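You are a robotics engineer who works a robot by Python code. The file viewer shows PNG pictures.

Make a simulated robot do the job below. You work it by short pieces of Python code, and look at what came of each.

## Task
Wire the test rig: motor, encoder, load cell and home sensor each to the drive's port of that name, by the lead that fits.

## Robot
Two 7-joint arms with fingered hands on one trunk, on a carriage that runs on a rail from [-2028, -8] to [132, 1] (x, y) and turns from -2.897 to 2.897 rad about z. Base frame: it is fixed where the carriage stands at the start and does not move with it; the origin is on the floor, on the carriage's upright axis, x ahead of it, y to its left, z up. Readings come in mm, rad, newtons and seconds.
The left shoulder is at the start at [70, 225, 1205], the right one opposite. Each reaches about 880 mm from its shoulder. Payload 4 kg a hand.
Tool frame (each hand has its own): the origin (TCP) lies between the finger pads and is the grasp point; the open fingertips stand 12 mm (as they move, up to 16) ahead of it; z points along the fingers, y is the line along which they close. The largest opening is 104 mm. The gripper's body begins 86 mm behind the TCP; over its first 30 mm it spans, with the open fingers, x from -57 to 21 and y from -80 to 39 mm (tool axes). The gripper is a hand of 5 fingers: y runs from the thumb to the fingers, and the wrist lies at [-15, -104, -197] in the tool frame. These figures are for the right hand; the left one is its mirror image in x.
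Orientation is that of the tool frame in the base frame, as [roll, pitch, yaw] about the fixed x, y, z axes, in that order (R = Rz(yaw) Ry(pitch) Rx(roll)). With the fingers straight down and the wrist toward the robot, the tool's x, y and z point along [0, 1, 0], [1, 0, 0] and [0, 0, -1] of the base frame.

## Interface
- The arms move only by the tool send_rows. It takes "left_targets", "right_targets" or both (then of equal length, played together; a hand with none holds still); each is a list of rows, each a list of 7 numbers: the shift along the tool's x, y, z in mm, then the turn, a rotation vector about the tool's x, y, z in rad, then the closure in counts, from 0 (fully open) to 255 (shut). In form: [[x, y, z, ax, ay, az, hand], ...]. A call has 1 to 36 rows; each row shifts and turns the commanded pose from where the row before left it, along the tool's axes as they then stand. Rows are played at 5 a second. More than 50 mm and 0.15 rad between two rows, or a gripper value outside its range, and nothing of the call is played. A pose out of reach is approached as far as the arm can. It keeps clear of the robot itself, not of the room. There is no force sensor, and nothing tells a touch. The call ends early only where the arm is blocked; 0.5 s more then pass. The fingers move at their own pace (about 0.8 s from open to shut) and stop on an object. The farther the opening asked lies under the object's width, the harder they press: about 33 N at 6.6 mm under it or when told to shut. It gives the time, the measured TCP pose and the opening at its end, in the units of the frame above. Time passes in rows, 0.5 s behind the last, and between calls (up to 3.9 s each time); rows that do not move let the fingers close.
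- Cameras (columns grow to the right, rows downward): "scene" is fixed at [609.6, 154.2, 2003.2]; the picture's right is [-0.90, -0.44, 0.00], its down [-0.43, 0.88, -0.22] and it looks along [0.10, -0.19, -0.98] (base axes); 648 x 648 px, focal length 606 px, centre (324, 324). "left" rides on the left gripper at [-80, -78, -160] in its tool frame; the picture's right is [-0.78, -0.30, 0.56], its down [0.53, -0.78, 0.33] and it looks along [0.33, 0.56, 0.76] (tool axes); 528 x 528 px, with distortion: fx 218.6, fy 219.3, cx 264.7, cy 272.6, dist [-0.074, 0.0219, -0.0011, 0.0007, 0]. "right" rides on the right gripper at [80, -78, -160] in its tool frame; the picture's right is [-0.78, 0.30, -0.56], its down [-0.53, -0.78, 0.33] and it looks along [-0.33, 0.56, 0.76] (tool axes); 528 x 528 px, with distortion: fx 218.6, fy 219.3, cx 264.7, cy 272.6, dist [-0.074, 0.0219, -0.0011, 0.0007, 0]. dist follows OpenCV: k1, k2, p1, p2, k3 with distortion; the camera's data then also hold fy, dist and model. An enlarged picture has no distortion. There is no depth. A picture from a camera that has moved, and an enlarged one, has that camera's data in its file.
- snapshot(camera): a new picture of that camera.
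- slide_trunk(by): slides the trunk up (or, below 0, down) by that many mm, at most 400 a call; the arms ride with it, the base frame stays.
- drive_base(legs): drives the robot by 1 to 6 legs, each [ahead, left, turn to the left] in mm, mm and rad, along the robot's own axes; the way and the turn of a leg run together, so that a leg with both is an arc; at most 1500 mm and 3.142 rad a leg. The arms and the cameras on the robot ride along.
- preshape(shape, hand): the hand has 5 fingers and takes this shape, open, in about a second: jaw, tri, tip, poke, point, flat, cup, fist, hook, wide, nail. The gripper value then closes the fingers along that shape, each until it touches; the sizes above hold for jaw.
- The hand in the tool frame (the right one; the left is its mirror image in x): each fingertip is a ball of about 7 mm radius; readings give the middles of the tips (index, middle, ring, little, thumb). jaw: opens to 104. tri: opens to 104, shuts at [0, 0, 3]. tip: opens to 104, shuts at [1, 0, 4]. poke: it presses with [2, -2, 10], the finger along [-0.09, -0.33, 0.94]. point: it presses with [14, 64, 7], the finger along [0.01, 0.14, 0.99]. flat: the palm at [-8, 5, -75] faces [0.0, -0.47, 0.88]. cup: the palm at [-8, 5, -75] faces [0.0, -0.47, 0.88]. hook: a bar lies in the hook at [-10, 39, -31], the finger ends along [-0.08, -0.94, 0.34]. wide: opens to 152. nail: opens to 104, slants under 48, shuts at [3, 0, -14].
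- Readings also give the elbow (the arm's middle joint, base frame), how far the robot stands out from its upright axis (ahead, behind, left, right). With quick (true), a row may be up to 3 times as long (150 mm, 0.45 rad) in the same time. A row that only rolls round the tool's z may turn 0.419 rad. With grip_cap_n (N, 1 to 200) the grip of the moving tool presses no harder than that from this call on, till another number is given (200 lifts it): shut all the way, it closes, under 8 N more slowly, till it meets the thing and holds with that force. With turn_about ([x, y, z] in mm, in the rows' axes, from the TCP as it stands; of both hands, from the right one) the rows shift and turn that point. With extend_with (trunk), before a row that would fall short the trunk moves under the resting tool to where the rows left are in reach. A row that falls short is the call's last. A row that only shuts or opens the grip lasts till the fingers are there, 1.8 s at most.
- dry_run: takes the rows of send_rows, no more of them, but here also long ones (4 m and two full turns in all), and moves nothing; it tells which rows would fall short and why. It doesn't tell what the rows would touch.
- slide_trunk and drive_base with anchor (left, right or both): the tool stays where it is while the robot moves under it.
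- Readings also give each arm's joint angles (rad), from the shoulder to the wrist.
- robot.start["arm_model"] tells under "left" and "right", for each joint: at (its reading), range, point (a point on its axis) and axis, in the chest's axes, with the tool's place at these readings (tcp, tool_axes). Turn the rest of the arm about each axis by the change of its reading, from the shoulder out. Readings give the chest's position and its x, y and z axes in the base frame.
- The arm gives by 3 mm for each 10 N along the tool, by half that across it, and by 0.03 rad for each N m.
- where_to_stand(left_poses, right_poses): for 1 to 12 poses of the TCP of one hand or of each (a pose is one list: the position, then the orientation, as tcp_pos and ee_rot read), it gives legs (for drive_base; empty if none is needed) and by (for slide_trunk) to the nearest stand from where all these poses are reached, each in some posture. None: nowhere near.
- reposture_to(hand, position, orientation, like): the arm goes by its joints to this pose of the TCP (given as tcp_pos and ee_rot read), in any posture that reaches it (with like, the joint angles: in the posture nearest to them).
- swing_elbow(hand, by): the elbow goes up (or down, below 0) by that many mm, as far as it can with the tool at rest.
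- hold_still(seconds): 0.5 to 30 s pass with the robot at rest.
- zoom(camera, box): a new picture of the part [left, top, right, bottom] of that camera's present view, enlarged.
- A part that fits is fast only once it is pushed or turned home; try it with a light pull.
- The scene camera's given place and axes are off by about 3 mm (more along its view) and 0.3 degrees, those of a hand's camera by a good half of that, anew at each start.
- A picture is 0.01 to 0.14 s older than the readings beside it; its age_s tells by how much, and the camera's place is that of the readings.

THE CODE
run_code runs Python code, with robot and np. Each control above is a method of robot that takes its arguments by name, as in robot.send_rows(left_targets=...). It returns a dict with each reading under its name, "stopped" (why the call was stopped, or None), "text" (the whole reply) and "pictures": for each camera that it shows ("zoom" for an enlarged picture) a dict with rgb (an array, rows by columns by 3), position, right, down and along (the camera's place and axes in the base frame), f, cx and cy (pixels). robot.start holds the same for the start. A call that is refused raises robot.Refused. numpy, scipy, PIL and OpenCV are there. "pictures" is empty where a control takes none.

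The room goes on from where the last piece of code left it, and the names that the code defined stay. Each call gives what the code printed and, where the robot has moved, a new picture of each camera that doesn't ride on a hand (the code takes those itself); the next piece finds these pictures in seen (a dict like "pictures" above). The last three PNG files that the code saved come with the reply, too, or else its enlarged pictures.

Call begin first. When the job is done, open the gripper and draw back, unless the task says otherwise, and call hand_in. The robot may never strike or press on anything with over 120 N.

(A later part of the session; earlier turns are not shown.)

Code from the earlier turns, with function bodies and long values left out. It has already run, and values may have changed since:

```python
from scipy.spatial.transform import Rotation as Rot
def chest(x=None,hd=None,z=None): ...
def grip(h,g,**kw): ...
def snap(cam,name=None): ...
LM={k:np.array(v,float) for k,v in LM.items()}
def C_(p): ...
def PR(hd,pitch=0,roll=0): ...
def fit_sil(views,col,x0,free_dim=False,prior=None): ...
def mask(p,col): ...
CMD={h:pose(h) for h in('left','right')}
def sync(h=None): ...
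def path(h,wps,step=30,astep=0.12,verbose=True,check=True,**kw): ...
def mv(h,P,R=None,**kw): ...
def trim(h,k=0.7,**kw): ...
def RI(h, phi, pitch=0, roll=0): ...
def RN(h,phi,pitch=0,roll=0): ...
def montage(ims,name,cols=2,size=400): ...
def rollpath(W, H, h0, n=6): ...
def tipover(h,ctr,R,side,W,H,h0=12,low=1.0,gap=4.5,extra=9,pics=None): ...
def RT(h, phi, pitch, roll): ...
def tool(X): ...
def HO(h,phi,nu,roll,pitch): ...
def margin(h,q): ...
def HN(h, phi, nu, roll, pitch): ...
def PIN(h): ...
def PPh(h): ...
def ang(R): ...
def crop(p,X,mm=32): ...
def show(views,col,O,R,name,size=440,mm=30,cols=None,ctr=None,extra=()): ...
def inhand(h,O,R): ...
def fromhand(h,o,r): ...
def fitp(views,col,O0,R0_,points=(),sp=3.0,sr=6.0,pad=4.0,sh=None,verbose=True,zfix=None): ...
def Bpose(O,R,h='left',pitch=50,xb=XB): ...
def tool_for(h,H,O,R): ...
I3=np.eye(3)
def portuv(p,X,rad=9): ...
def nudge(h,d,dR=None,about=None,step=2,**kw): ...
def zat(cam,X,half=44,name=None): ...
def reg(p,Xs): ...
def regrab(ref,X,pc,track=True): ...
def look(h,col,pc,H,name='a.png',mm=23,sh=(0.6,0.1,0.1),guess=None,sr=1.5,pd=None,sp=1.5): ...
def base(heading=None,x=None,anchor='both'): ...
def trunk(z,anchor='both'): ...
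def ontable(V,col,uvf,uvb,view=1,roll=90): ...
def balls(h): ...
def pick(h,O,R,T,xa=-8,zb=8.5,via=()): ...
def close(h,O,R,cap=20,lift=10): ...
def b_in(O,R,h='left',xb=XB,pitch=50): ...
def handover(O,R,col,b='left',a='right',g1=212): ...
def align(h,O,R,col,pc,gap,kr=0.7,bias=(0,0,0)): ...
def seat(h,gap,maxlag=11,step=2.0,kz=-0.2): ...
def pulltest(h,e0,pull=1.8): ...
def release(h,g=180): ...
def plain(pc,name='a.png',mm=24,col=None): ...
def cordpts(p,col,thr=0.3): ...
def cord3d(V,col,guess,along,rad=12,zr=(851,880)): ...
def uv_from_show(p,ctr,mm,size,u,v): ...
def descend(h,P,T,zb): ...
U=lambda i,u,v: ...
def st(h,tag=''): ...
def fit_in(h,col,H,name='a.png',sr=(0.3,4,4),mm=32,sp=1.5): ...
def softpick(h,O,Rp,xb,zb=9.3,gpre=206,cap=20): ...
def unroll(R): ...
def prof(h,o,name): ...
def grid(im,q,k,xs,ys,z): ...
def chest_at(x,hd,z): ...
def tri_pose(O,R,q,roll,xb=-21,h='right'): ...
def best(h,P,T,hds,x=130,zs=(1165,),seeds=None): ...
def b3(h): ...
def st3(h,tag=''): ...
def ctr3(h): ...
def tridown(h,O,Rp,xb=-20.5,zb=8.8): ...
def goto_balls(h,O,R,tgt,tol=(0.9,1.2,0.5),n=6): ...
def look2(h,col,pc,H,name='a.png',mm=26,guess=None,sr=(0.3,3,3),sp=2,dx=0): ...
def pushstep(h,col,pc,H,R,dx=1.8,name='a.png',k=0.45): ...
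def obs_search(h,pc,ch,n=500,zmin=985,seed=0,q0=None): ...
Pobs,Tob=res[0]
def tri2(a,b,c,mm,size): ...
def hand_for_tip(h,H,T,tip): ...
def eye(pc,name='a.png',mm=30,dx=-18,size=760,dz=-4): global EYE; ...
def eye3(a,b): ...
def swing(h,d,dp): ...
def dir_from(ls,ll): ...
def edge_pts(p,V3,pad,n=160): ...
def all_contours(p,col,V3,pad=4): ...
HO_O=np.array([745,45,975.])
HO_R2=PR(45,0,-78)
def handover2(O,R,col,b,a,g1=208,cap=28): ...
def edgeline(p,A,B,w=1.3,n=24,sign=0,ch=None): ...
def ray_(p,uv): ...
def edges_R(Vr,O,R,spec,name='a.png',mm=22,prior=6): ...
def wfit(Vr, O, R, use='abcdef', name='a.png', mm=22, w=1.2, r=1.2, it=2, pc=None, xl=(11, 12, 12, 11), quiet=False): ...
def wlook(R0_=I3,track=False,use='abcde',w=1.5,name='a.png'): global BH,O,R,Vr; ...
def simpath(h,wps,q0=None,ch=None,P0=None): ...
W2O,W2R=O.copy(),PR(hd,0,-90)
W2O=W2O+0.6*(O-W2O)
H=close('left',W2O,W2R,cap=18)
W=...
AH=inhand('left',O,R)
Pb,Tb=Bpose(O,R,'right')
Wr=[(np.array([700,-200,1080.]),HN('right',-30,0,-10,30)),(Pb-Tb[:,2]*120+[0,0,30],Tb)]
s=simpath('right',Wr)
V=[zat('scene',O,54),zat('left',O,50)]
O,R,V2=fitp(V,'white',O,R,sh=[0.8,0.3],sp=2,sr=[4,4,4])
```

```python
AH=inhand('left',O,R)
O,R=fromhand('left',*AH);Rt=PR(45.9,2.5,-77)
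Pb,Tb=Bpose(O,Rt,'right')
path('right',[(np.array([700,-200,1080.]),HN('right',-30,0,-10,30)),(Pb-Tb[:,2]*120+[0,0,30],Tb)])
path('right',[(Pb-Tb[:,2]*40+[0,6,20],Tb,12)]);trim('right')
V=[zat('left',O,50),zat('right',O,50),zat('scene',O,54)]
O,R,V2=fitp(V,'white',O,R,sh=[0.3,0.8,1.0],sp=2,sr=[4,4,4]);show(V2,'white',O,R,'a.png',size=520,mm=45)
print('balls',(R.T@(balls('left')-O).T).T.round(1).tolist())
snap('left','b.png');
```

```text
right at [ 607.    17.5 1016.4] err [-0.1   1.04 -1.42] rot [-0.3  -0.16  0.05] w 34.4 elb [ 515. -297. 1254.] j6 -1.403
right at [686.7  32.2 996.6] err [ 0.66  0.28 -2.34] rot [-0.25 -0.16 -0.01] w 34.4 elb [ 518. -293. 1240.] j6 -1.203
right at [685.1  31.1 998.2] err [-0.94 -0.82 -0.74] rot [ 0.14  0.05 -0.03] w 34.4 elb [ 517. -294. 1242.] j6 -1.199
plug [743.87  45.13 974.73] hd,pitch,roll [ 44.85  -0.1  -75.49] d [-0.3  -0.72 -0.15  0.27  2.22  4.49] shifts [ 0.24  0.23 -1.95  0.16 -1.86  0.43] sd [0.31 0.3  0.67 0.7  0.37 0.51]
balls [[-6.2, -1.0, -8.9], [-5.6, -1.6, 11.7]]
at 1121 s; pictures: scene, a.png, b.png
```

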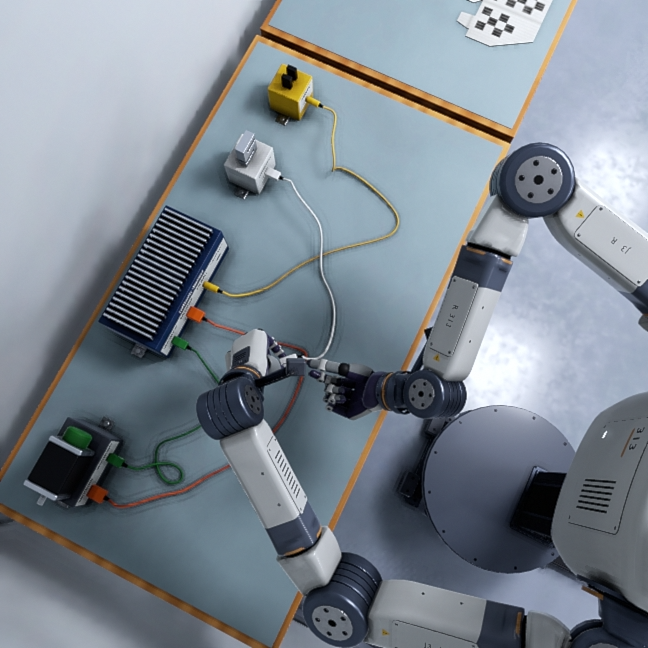

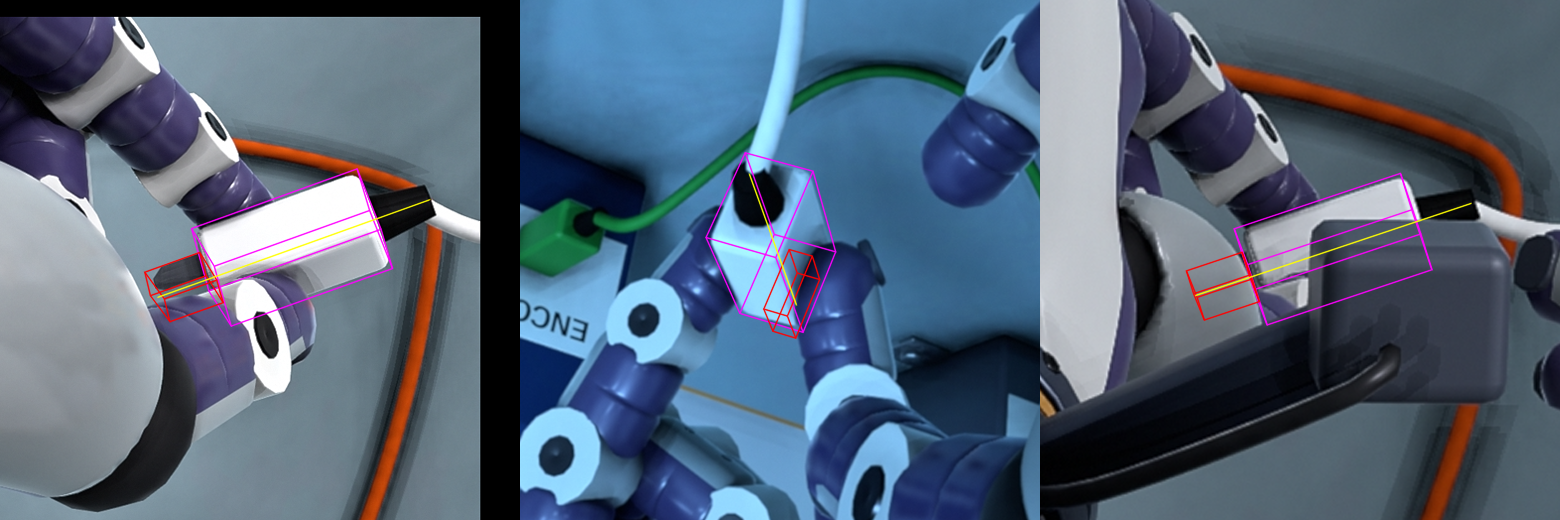

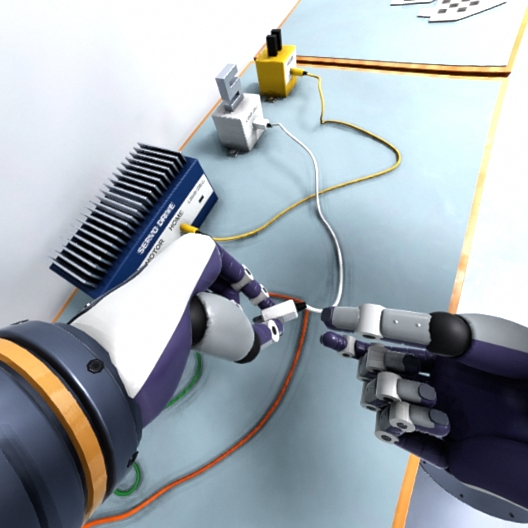

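```python
AH=inhand('left',O,R)
Pb,Tb=Bpose(O,R,'right')
path('right',[(Pb-Tb[:,2]*36,Tb,6)]);trim('right')
O,R=fromhand('left',*AH)
V=[zat('left',O,50),zat('right',O,50),zat('scene',O,54)]
O,R,V2=fitp(V,'white',O,R,sh=[0.5,0.5,1.2],sp=2,sr=[3,3,3]);show(V2,'white',O,R,'b.png',size=520,mm=36)
print('balls',(R.T@(balls('left')-O).T).T.round(1).tolist())
grip('right',185,grip_cap_n=200)
b_in(O,R,'right')
V=[zat('left',O,50),zat('right',O,50),zat('scene',O,54)]
show(V,'white',O,R,'a.png',size=520,mm=36)
print('right balls',(R.T@(balls('right')-O).T).T.round(1).tolist())
```

```text
right at [688.9  25.9 981. ] err [-0.72 -0.81 -0.34] rot [ 0.17 -0.05  0.24] w 34.4 elb [ 518. -296. 1235.] j6 -1.176
right at [689.2  25.6 981. ] err [-0.42 -1.11 -0.34] rot [ 0.23 -0.1  -0.  ] w 34.4 elb [ 518. -296. 1234.] j6 -1.183
plug [744.24  45.06 975.85] hd,pitch,roll [ 45.97   4.38 -75.38] d [ 0.16 -0.08  1.11  0.14 -2.24 -3.93] shifts [ 0.42  0.73 -0.77  0.16 -1.19  0.69] sd [0.43 0.38 0.55 0.7  0.45 0.8 ]
balls [[-6.6, -0.4, -8.7], [-5.2, -0.9, 11.8]]
right width 26.3 [[0.2, 21.4, 4.0], [-9.7, -4.0, -47.1], [-24.9, -6.9, -55.0], [-37.4, -8.4, -61.1], [-0.5, -20.2, 3.3]]
right at [726.  30. 973.] err [ 0.36  0.17 -1.75] rot [-0.26  0.06 -0.1 ] w 27.3 elb [ 520. -301. 1221.] j6 -1.077
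 ball mid err (plug frame) [1.03 1.63 0.04]
 ball mid err (plug frame) [-0.19 -1.12  0.21]
right balls [[-22.0, 20.3, -0.3], [-22.4, -22.6, 0.7]]
at 1127 s; pictures: scene, b.png, a.png
```

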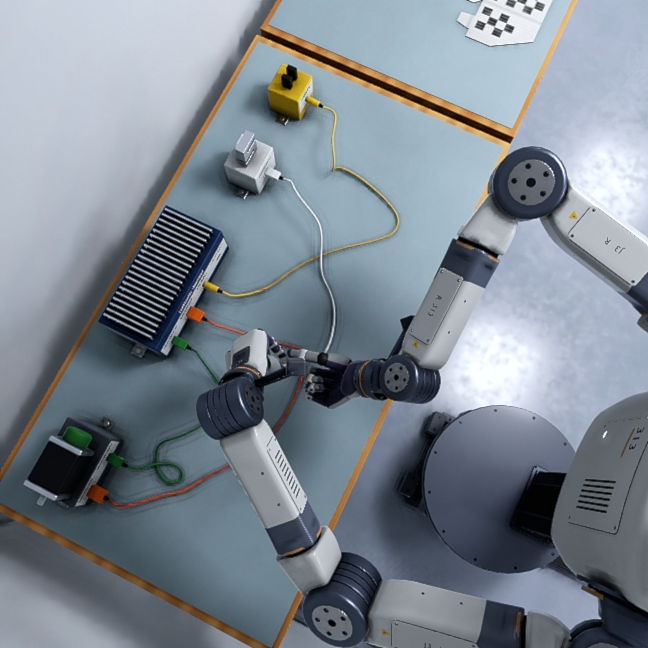

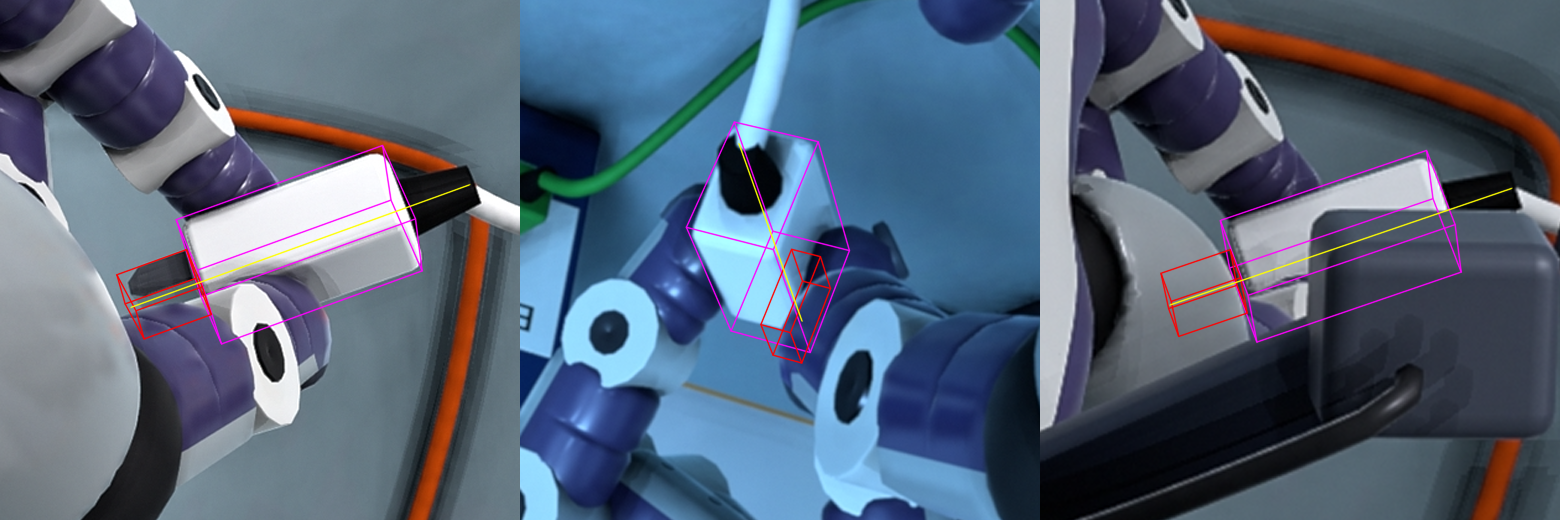

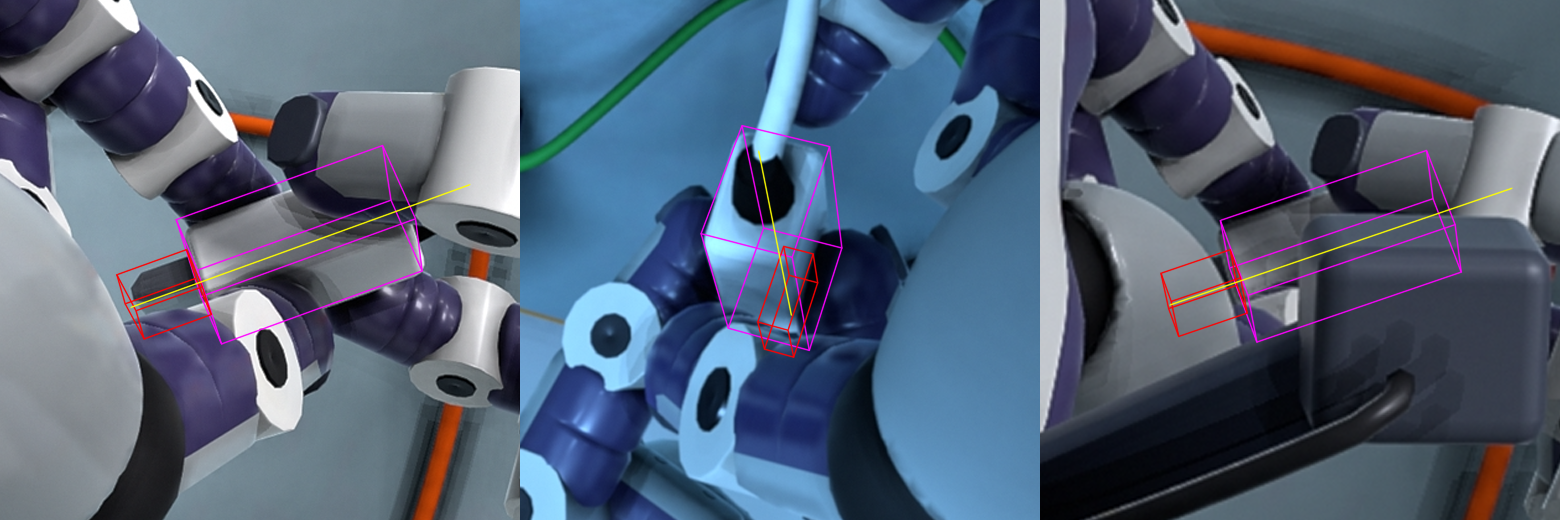

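```python
Hnom=inhand('right',O,R)
BH=handover2(O,R,'white','right','left',cap=23)
```

```text
right width 17.7 [[0.6, 13.1, 3.5], [-8.9, -3.9, -54.1], [-25.5, -7.1, -61.2], [-36.5, -7.3, -66.6], [-0.3, -12.7, 2.4]]
right width 18.7 [[0.6, 13.8, 3.3], [-7.5, -2.1, -58.6], [-24.6, -6.6, -64.5], [-37.3, -5.3, -70.7], [0.1, -13.5, 1.9]]
right width 16.8 [[2.8, 13.1, 3.2], [-7.9, -2.6, -58.0], [-24.7, -4.3, -65.3], [-37.4, -6.6, -70.0], [-0.2, -12.1, 2.0]]
shut h [112.6 137.8] err [-0.1 -0.2  0.1] w 16.5 [[2.8, 13.1, 3.2], [-0.2, -12.1, 2.0]]
left width 32.0 [[-0.6, 22.9, 4.2], [8.3, -3.7, -47.1], [24.9, -7.3, -56.3], [35.1, -8.0, -62.0], [0.4, -22.4, 3.2]]
alone h [112.2 136.3] err [ 0.2 -0.2 -0.3] w 15.7 [[0.6, 13.8, 2.6], [3.5, -11.9, 2.2]]
left at [ 767.2   50.1 1038.7] err [0.06 0.43 0.37] rot [-0.15 -0.25 -0.03] w 32.1 elb [ 514.  302. 1115.] j6 -1.557
plug [743.81  44.68 977.21] hd,pitch,roll [ 43.15   8.44 -77.65] d [-0.61 -0.39  1.66 -2.6   1.84 -4.62] shifts [-0.79  0.32  1.95 -0.06 -0.86  0.67] sd [0.55 0.52 0.75 0.71 0.43 0.89]
in hand [-13.99  -0.28  20.03] [-4.84 -1.71 -2.58] balls [[-23.4, 10.9, -0.4], [-22.0, -13.1, -1.2]]
at 1133 s; pictures: scene, a.png
```

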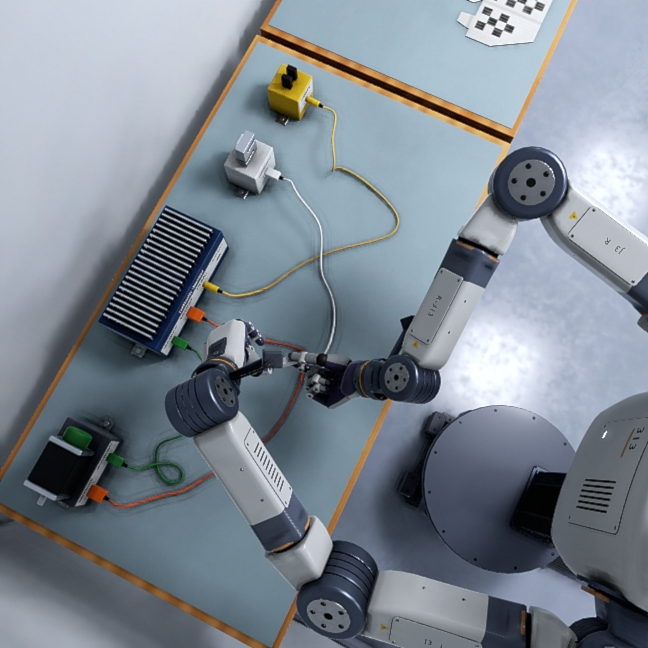

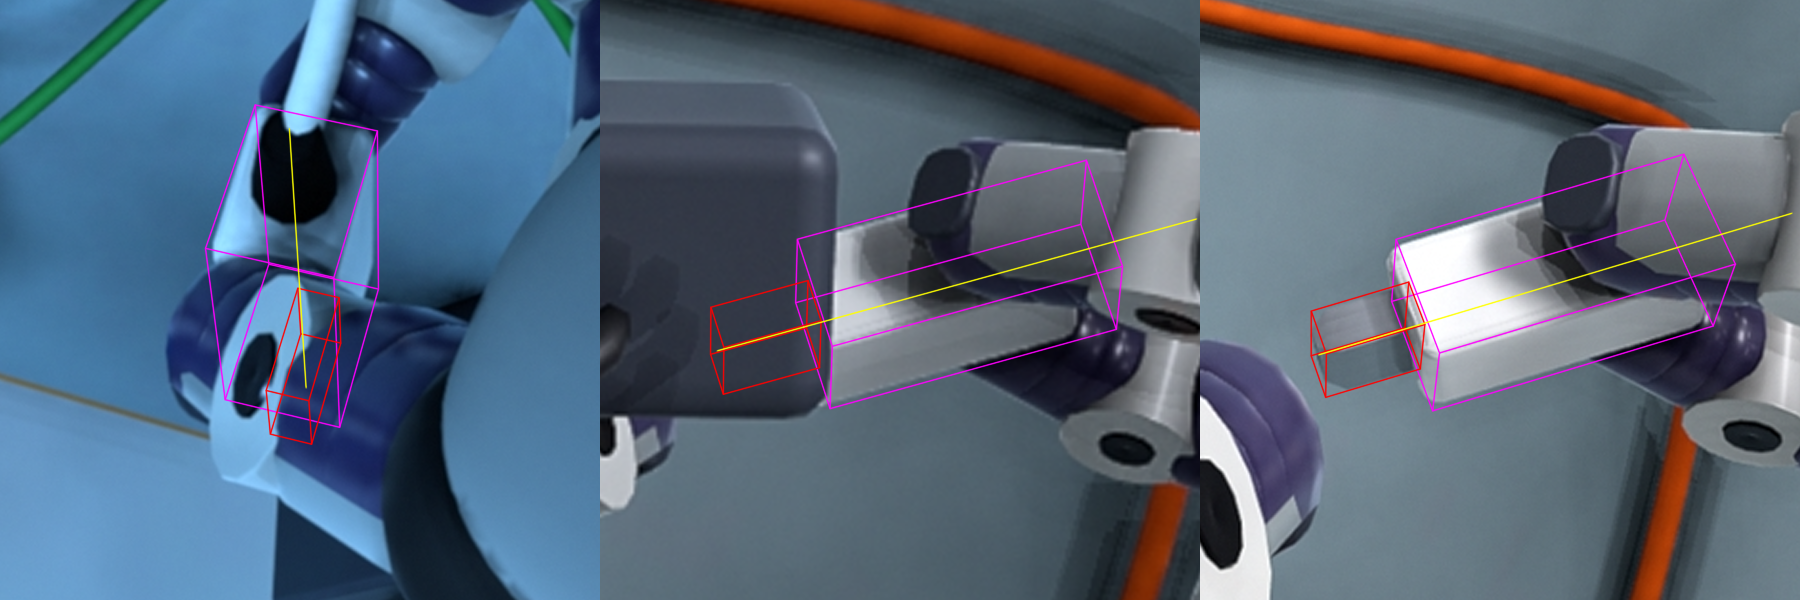

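```python
BH=(0.5*(BH[0]+Hnom[0]),Hnom[1]@Rot.from_rotvec(0.5*Rot.from_matrix(Hnom[1].T@BH[1]).as_rotvec()).as_matrix())
pc=np.array(LM['d_lc'],float)
P,T=CMD['left']
Pob2=np.array(Pobs,float)+[0,200,0]
Wl=[(P+[10,60,25],T),(np.array([830,170,1050.]),Tob),(Pob2,Tob)]
s=simpath('left',Wl);print(s,margin('left',s['q']))
Wr=[tool_for('right',BH,[770,-20,978],PR(25,0,-40)),tool_for('right',BH,[840,-95,955],I3)]
s=simpath('right',Wr);print(s,margin('right',s['q']))
for (x,hd_,z) in((120,0,1190),(120,0,1155),(125,8,1155),(125,8,1130),(125,12,1140)):
    ch=chest(x,np.radians(hd_),z)
    s=simpath('right',Wr+[tool_for('right',BH,pc,I3)],ch=ch);s2=simpath('left',Wl,ch=ch);print(x,hd_,z,'R',s['err'],s['elb'].round(),margin('right',s['q']),'L',s2['err'],s2['elb'].round(),margin('left',s2['q']))
path('left',Wl[:2])
path('right',[Wr[0]+(12,),Wr[1]+(12,)],astep=0.07);st('right')
```

```text
{'err': np.float64(0.0), 'elb_ymax': 407, 'elb_zmin': 978, 'wr_ymax': 328, 'elb': array([442.79, 321.08, 983.07]), 'q': array([ 0.83,  0.31, -0.38,  1.11,  1.54, -0.66, -1.  ])} [1.98 0.71 2.19 1.07 1.32 1.35 2.  ]
{'err': np.float64(0.0), 'elb_ymax': -330, 'elb_zmin': 1140, 'wr_ymax': -29, 'elb': array([ 452.71, -434.16, 1140.2 ]), 'q': array([ 1.39,  0.72, -1.59,  1.56,  1.37, -0.37, -1.03])} [1.58 1.12 0.97 0.95 1.49 1.64 1.98]
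120 0 1190 R 0.0 [ 495. -319. 1071.] [1.79 0.74 1.34 0.75 0.97 1.45 1.04] L 0.0 [443. 321. 983.] [1.98 0.71 2.19 1.07 1.32 1.35 2.  ]
120 0 1155 R 0.0 [ 498. -331. 1055.] [1.73 0.77 1.3  0.82 1.01 1.44 1.16] L 0.0 [450. 328. 960.] [2.02 0.73 2.17 1.12 1.38 1.34 2.13]
125 8 1155 R 0.0 [ 517. -367. 1069.] [1.72 1.06 1.19 1.08 1.01 1.55 1.32] L 0.0 [443. 311. 977.] [2.   0.54 2.12 0.95 1.35 1.31 2.  ]
125 8 1130 R 0.0 [ 518. -372. 1059.] [1.67 1.08 1.16 1.11 1.03 1.53 1.38] L 0.0 [447. 315. 961.] [1.97 0.55 2.11 0.98 1.39 1.3  2.08]
125 12 1140 R 0.0 [ 525. -380. 1073.] [1.67 1.2  1.12 1.18 1.01 1.59 1.4 ] L 0.0 [441. 301. 981.] [1.93 0.44 2.11 0.85 1.35 1.29 1.96]
left at [ 831.3  171.3 1050.2] err [1.3 1.3 0.2] rot [-0.23  0.13  0.03] w 32.1 elb [394. 402. 986.] j6 -0.686
right at [815.9 -97.5 955.7] err [ 0.5  -1.03 -1.2 ] rot [ 0.16 -0.03 -0.23] w 15.2 elb [ 451. -434. 1144.] j6 -0.353
 h [103.9 103.4] err [ 0.5 -1.  -1.2] w 15.2 [[0.6, 12.5, 3.0], [1.4, -12.4, 2.0]]
at 1142 s; pictures: scene
```

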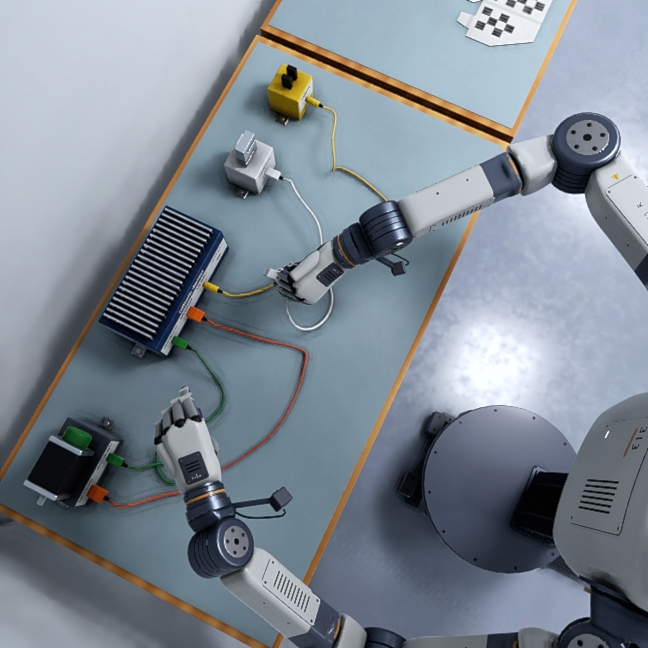

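```python
path('left',[Wl[2]])
P,T=tool_for('right',BH,pc+[-45,0,0],I3)
path('right',[(P+[-10,0,28],T,10),(P,T,6)],astep=0.06);trim('right');st('right')
O,R=fromhand('right',*BH)
REF=[reg(zat('scene',pc+[-20,0,0],54),[pc]),reg(zat('left',pc+[-20,0,0],44),[pc])]
Vr=eye(pc,dx=-35,mm=42,dz=0)
snap('left','b.png');
```

```text
left at [901.8 113.4 992.2] err [ 0.78 -0.18 -0.37] rot [-0.1  -0.15 -0.26] w 32.1 elb [442. 322. 990.] j6 -0.644
right at [887.2 -96.5 891.4] err [ 0.09  0.39 -0.36] rot [ 0.16 -0.26 -0.06] w 15.2 elb [ 475. -369. 1081.] j6 -0.407
right at [887.3 -97.4 892.3] err [ 0.19 -0.51  0.54] rot [-0.06  0.19 -0.04] w 15.2 elb [ 480. -371. 1090.] j6 -0.401
 h [40.5 41.2] err [ 0.2 -0.5  0.5] w 15.2 [[0.6, 12.5, 3.0], [-0.1, -13.1, 1.9]]
 reg scene [-0.07  0.1 ] mm; area mm2 21.5
 reg left [-0.56  0.84] mm; area mm2 54.4
 drift px [-0.05 -0.1 ] score 0.995
at 1146 s; pictures: scene, a.png, b.png
```

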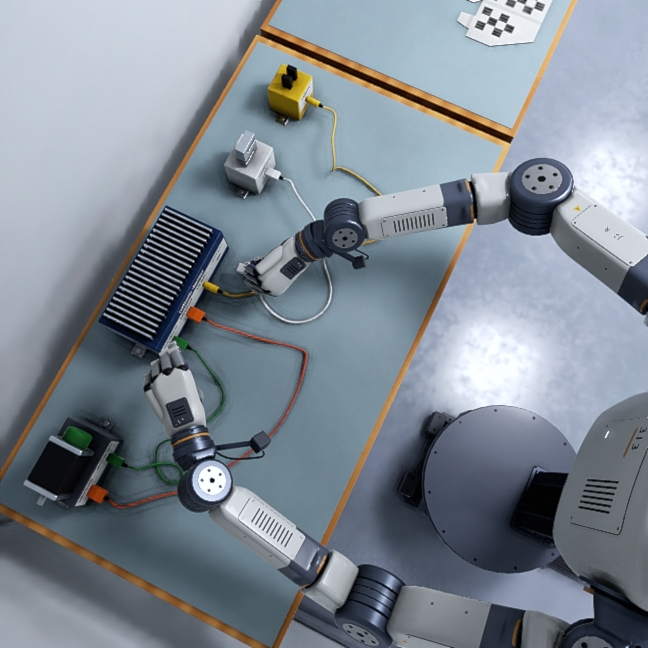

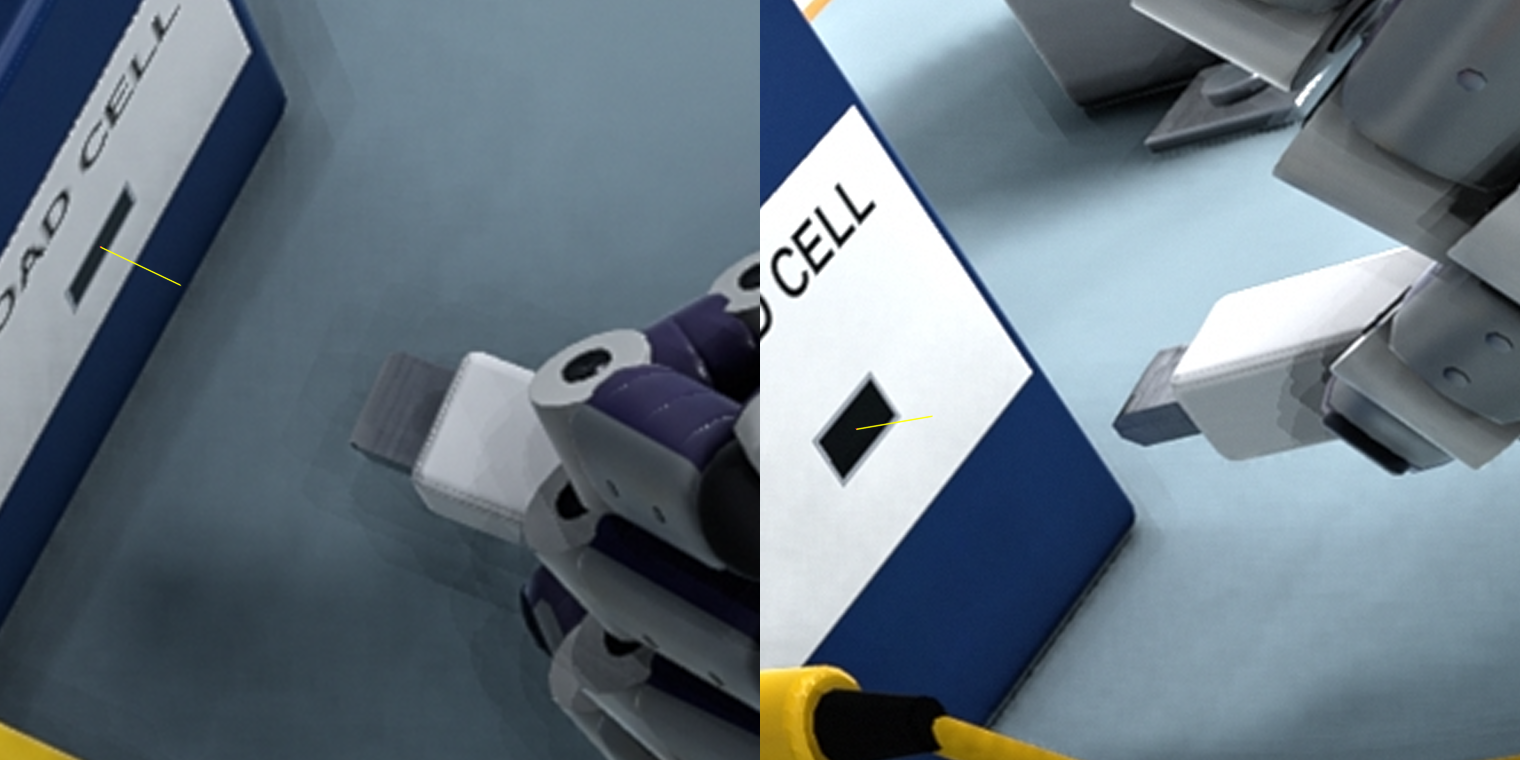

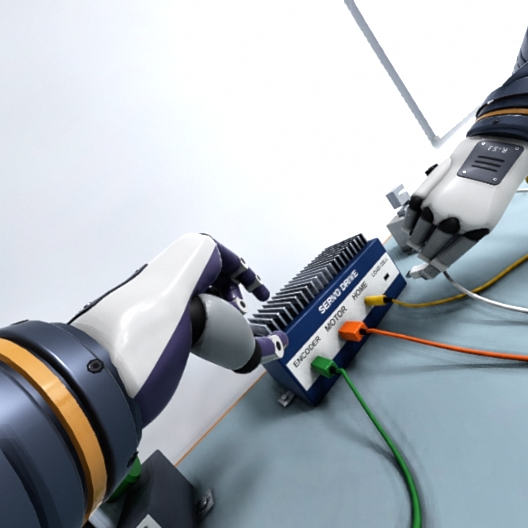

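```python
a=eye3((473,351),(1224,296));b=eye3((414,474),(1171,381));c=eye3((432,508),(1226,459))
print(a-pc,b-pc,c-pc,'y-edge',b-a,'z edge',b-c)
Og=(a+b)/2+[0.3,0,-5.5]
O,R=wfit(Vr,Og,PR(4,-3,-2),use='abcdef',pc=pc,xl=(7,10,12,20),it=3,w=1.3)
```

```text
[-44.01  -6.3    4.89] [-44.65   8.91   4.33] [-45.41   9.37  -5.8 ] y-edge [-0.64 15.21 -0.57] z edge [ 0.76 -0.45 10.12]
a res 0.01 g 66; b res 0.04 g 50; c res 0.02 g 23; d res 0.12 g 42; e res 0.13 g 29; f res 0.07 g 29; 
O-pc [-44.17   1.57  -0.73] ang [ 4.45 -2.94 -0.34] resid [-1.1 -0.2  0.  -0.4 -1.1  0.4 -0.2  0.1 -0.  -0.1 -0.2  0.1]
at 1146 s; pictures: a.png
```

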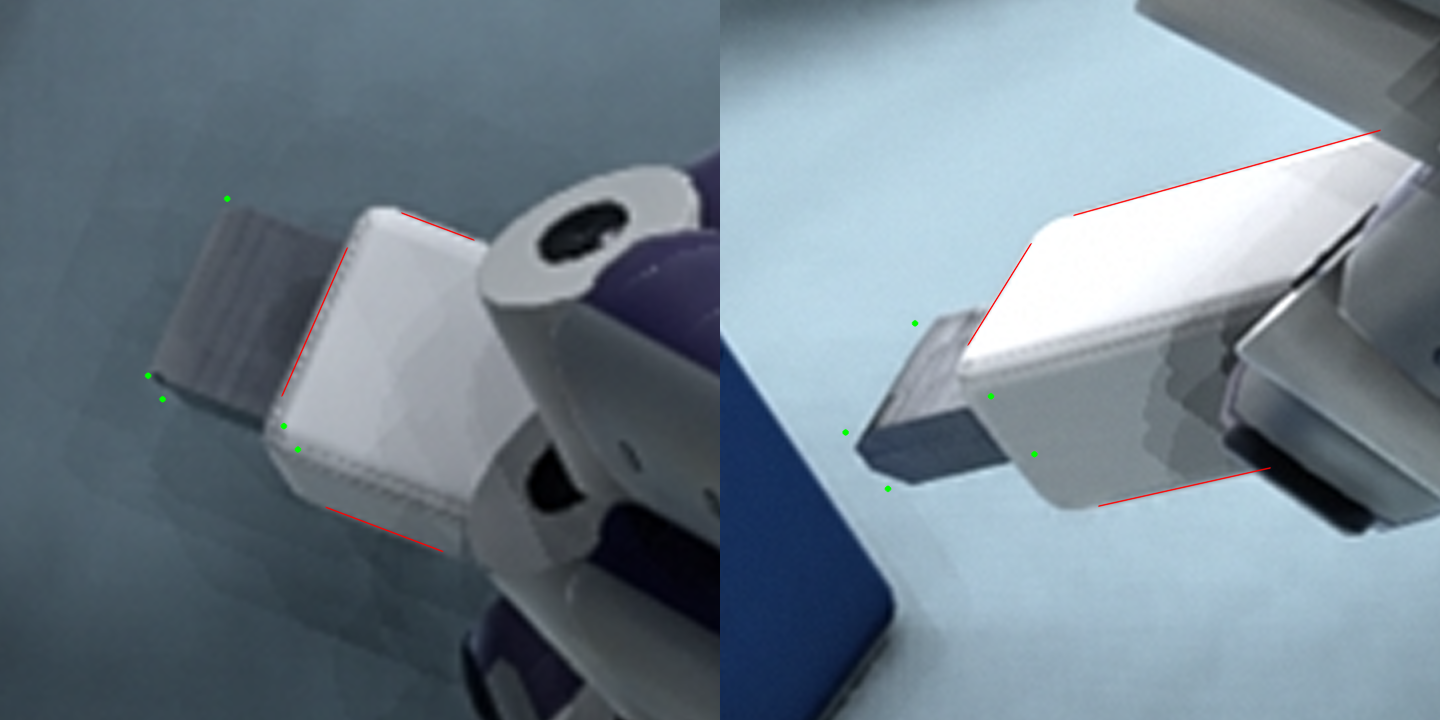

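```python
BH=inhand('right',O,R)
align('right',O,R,'white',pc,15,kr=0.9);st('right')
O,R=fromhand('right',*BH);print(O-pc,ang(R))
align('right',O,R,'white',pc,4.0,kr=0.6);st('right')
O,R=fromhand('right',*BH);print(O-pc,ang(R))
Vr=[regrab(r,O,pc) for r in REF]
O,R=wfit(Vr,O,R,use='abcdef',pc=pc,xl=(7,10,12,14),it=3,w=1.3)
```

```text
right at [906.4 -96.1 892.4] err [0.36 0.66 1.05] rot [0.08 0.12 0.15] w 15.2 elb [ 485. -357. 1083.] j6 -0.318
 h [40.8 41.3] err [0.4 0.7 1. ] w 15.2 [[0.6, 12.5, 3.0], [-0.1, -13.1, 1.9]]
[-24.77   1.2    0.6 ] [ 0.64 -0.21  0.08]
right at [915.8 -97.4 890.8] err [-0.99  0.44  0.08] rot [0.06 0.25 0.21] w 15.2 elb [ 488. -347. 1082.] j6 -0.346
 h [39.2 39.7] err [-1.   0.4  0.1] w 15.2 [[0.6, 12.5, 3.0], [-0.1, -13.1, 1.9]]
[-15.36  -0.24  -1.01] [ 0.32 -0.22  0.01]
 drift px [ 1.32 -0.5 ] score 0.957
a res 0.01 g 82; b res 0.04 g 52; c res 0.02 g 32; d res 0.04 g 49; e res 0.05 g 42; f res 0.29 g 46; 
O-pc [-14.84  -0.71  -1.1 ] ang [ 0.52  0.51 -0.32] resid [-1.3 -0.2  0.  -0.4 -1.1  0.4 -0.4 -0.3 -0.  -0.1 -0.4 -0.7]
at 1151 s; pictures: scene, a.png
```

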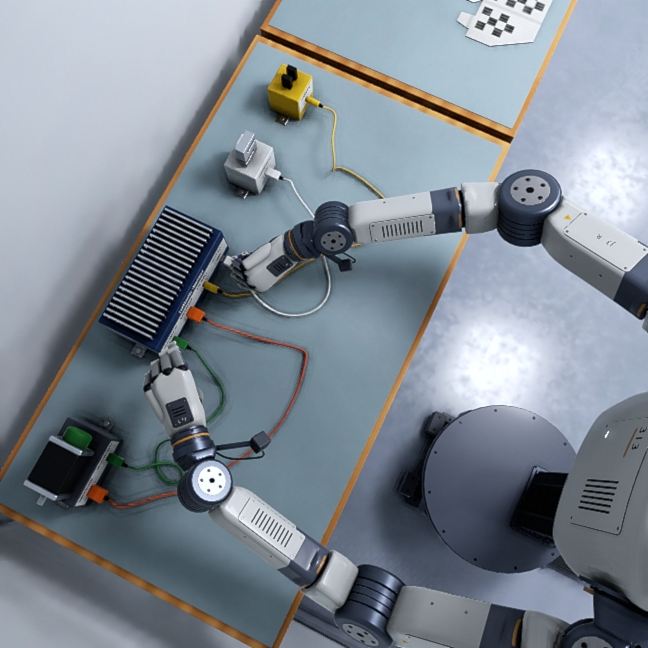

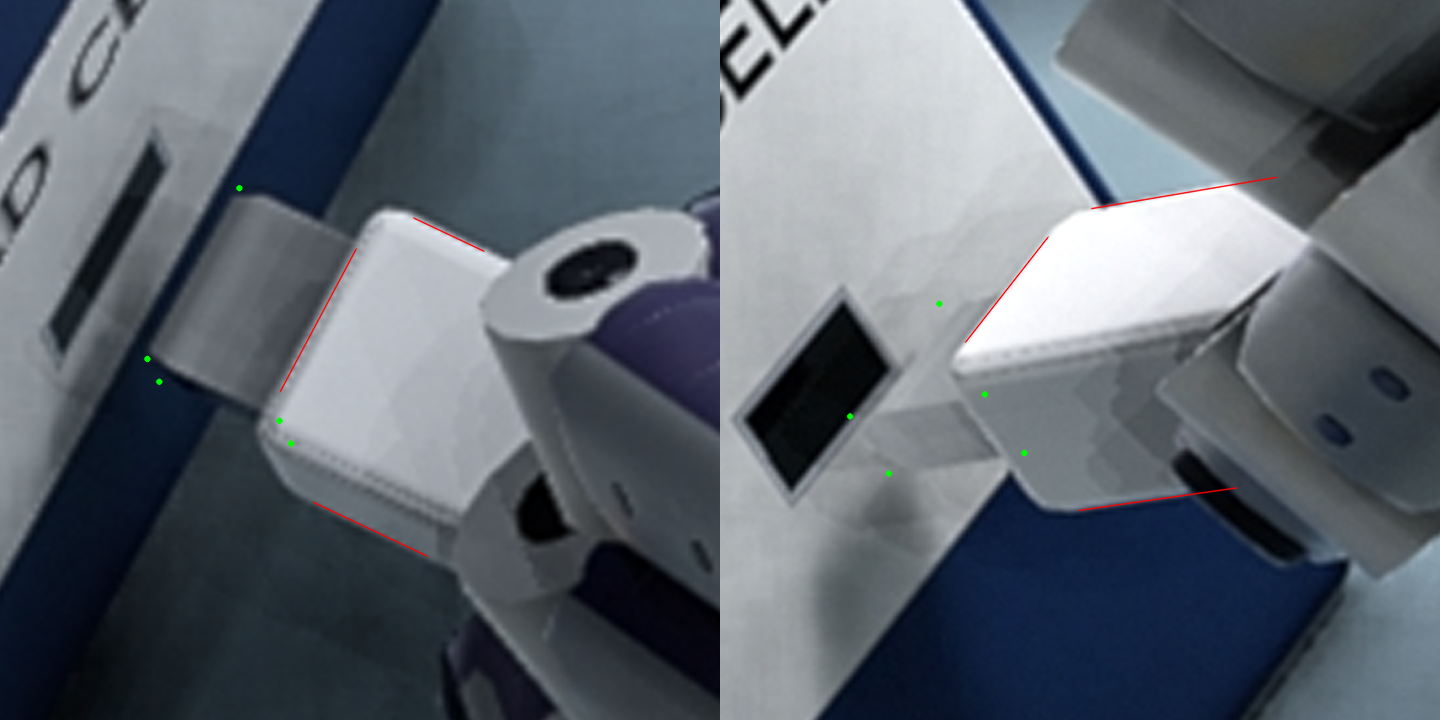

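```python
BH=inhand('right',O,R)
nudge('right',[4.0,0.6,0.9],step=1.0);st('right')
O,R=fromhand('right',*BH);print(O-pc,ang(R))
Vr=[regrab(r,O,pc) for r in REF]
O,R=wfit(Vr,O,R,use='abcde',pc=pc,xl=(7,10,11,10),it=3,w=1.3);BH=inhand('right',O,R)
```

```text
right at [919.8 -98.1 891.9] err [-0.99 -0.86  0.28] rot [-0.15  0.26  0.28] w 15.2 elb [ 487. -343. 1082.] j6 -0.358
 h [40.2 40.8] err [-1.  -0.9  0.3] w 15.2 [[0.6, 12.5, 3.0], [-0.1, -13.1, 1.9]]
[-10.84  -1.39  -0.01] [ 0.59  0.5  -0.52]
 drift px [ 1.31 -0.65] score 0.948
a res 0.02 g 92; b res 0.04 g 49; c res 0.03 g 35; d res 0.20 g 50; e res 0.06 g 51; 
O-pc [-10.79  -0.67   0.01] ang [ 0.67  0.19 -0.39] resid [-1.4 -0.3  0.1 -0.3 -1.1  0.4 -0.2 -0.5 -0.2 -0.2]
at 1153 s; pictures: scene, a.png
```

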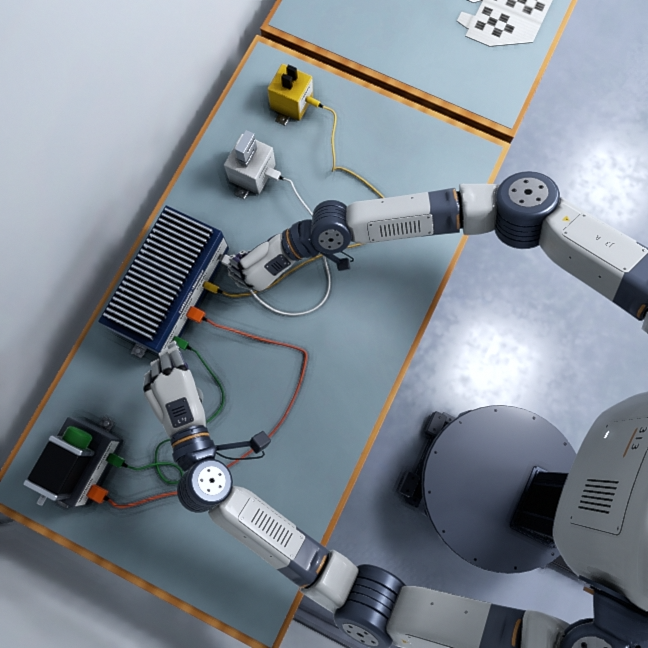

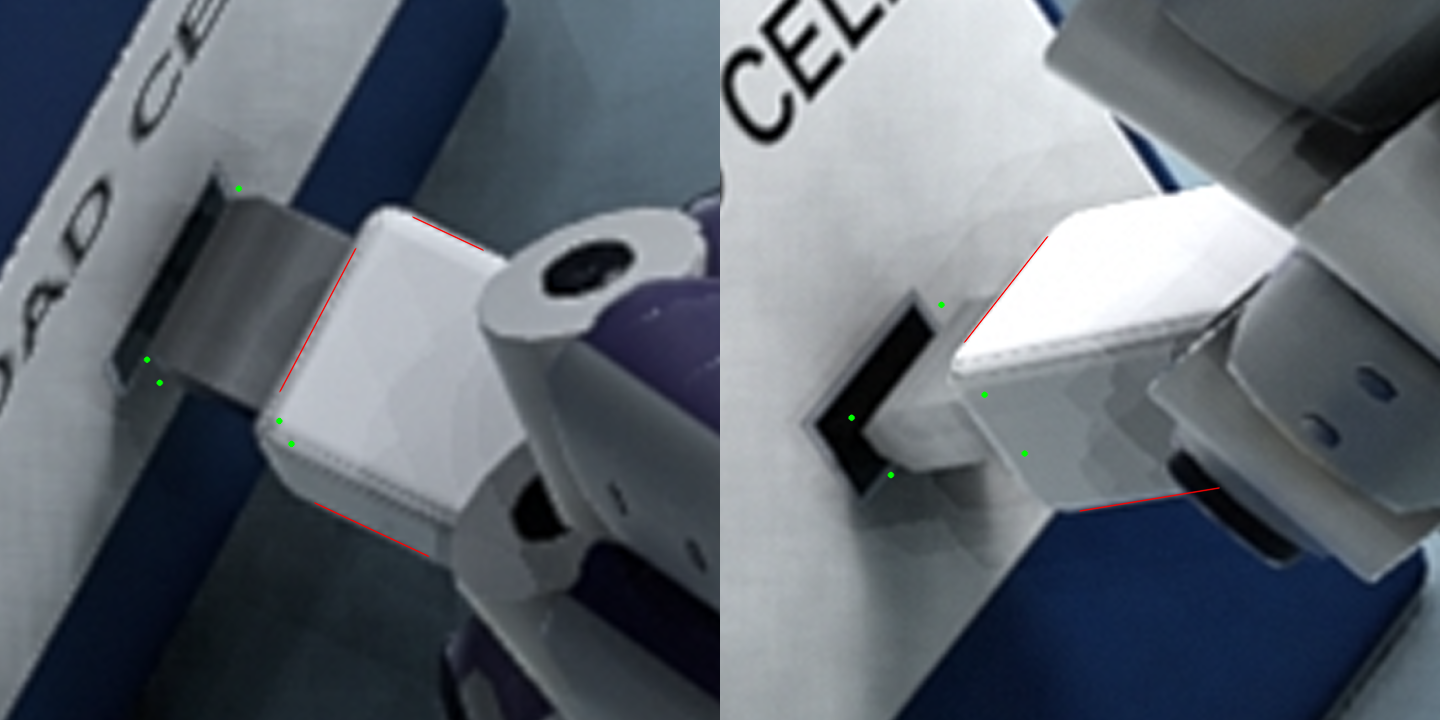

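```python
def wlook(R0_=I3,track=False,use='abcde',w=1.3,name='a.png',xl=(7,10,11,10)):
    global O,R,BH,Vr
    O,_=fromhand('right',*BH);O[1:]=pc[1:]+0.3*(O-pc)[1:]
    Vr=[regrab(r,O,pc,track=track) for r in REF]
    O,R=wfit(Vr,O,R0_,use=use,pc=pc,xl=xl,it=3,w=w,name=name);BH=inhand('right',O,R)
nudge('right',[1.5,0.55,0.1],step=0.6);st('right')
nudge('right',[3.2,0.0,0.0],step=0.6);st('right')
wlook(track=True)
```

```text
right at [921.  -97.6 892.3] err [-1.29 -0.91  0.58] rot [-0.15  0.26  0.28] w 15.2 elb [ 487. -342. 1084.] j6 -0.363
 h [40.6 41.2] err [-1.3 -0.9  0.6] w 15.2 [[0.6, 12.5, 3.0], [-0.1, -13.1, 1.9]]
right at [924.  -97.1 892.4] err [-1.49 -0.41  0.68] rot [-0.05  0.26  0.31] w 15.3 elb [ 488. -339. 1078.] j6 -0.377
 h [40.7 41.3] err [-1.5 -0.4  0.7] w 15.3 [[0.6, 12.5, 3.0], [-0.1, -13.1, 1.9]]
 drift px [0.48 0.88] score 0.945
a res 0.02 g 106; b res 0.06 g 62; c res 0.04 g 36; d res 0.42 g 36; e res 0.02 g 75; 
O-pc [-7.4  -0.35  0.13] ang [-0.   -0.77 -0.24] resid [-1.4 -0.2  0.1 -0.  -1.2  0.1 -0.2 -0.7 -0.1 -0.3]
at 1155 s; pictures: scene, a.png
```

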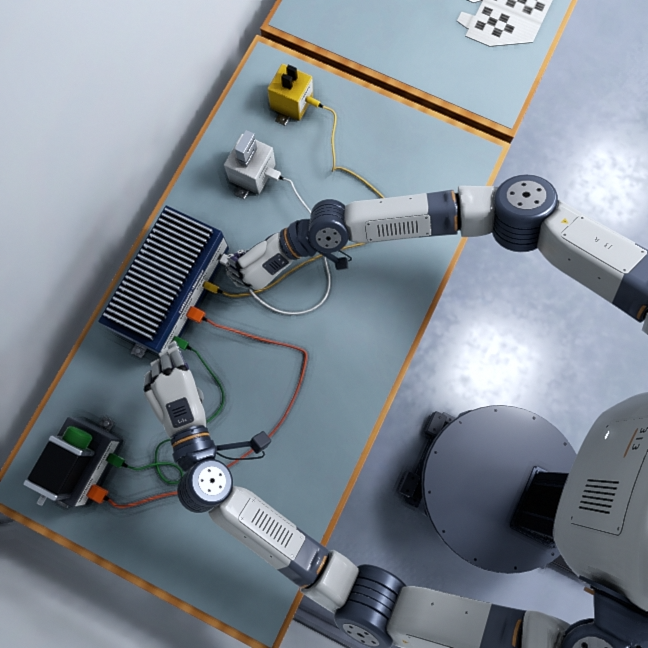

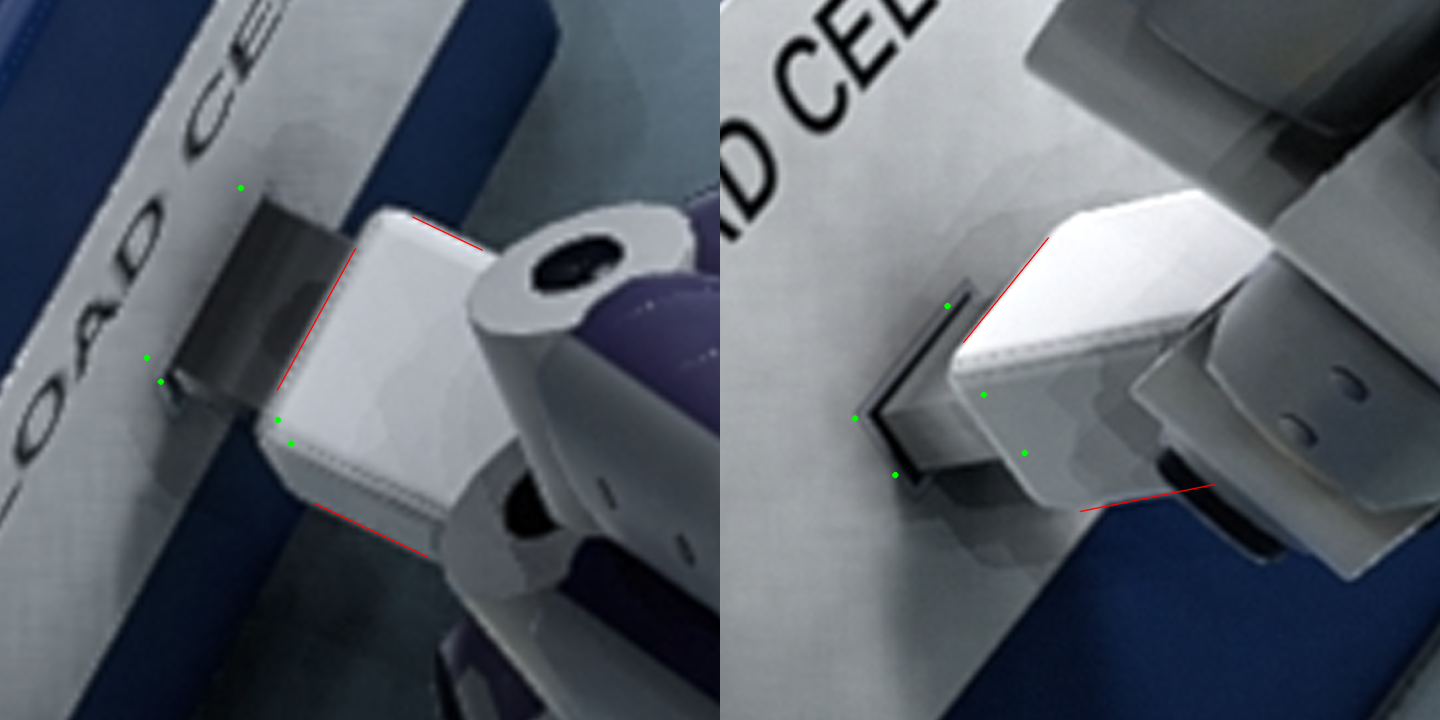

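```python
nudge('right',[1.5,0.1,0.0],step=0.6);st('right')
grip('right',255,grip_cap_n=28);st('right')
nudge('right',[2.0,0.0,0.0],step=0.6);st('right')
nudge('right',[2.0,0.0,0.0],step=0.6);st('right')
wlook(xl=(6,9,10,10))
```

```text
right at [924.8 -97.2 891.3] err [-2.19 -0.61 -0.42] rot [-0.05  0.26  0.31] w 15.6 elb [ 491. -336. 1080.] j6 -0.38
 h [39.6 40.2] err [-2.2 -0.6 -0.4] w 15.6 [[0.6, 12.5, 3.0], [-0.1, -13.1, 1.9]]
right width 15.1 [[0.9, 11.3, 3.3], [-7.7, -2.0, -59.0], [-24.7, -4.3, -65.3], [-36.9, -5.0, -69.1], [1.0, -13.1, 2.2]]
 h [39.2 39.2] err [-2.  -0.5 -0.4] w 15.1 [[0.9, 11.3, 3.3], [1.0, -13.1, 2.2]]
right at [925.5 -97.3 892.2] err [-3.49 -0.71  0.48] rot [-0.08  0.26  0.37] w 14.8 elb [ 489. -334. 1079.] j6 -0.386
 h [40.1 40.1] err [-3.5 -0.7  0.5] w 14.8 [[0.9, 11.3, 3.3], [1.0, -13.1, 2.2]]
right at [927.  -96.3 890.7] err [-3.99  0.29 -1.02] rot [-0.03  0.43  0.36] w 14.8 elb [ 490. -334. 1076.] j6 -0.393
 h [38.6 38.5] err [-4.   0.3 -1. ] w 14.8 [[0.9, 11.3, 3.3], [1.0, -13.1, 2.2]]
a res 0.02 g 106; b res 0.03 g 56; c res 0.03 g 43; d res 0.34 g 30; e res 0.03 g 91; 
O-pc [-4.74 -0.07 -1.16] ang [-0.36  3.21  1.5 ] resid [-1.6 -0.1  0.2 -0.2 -0.8  0.3 -0.8 -0.9 -0.5 -0.1]
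at 1158 s; pictures: scene, a.png
```

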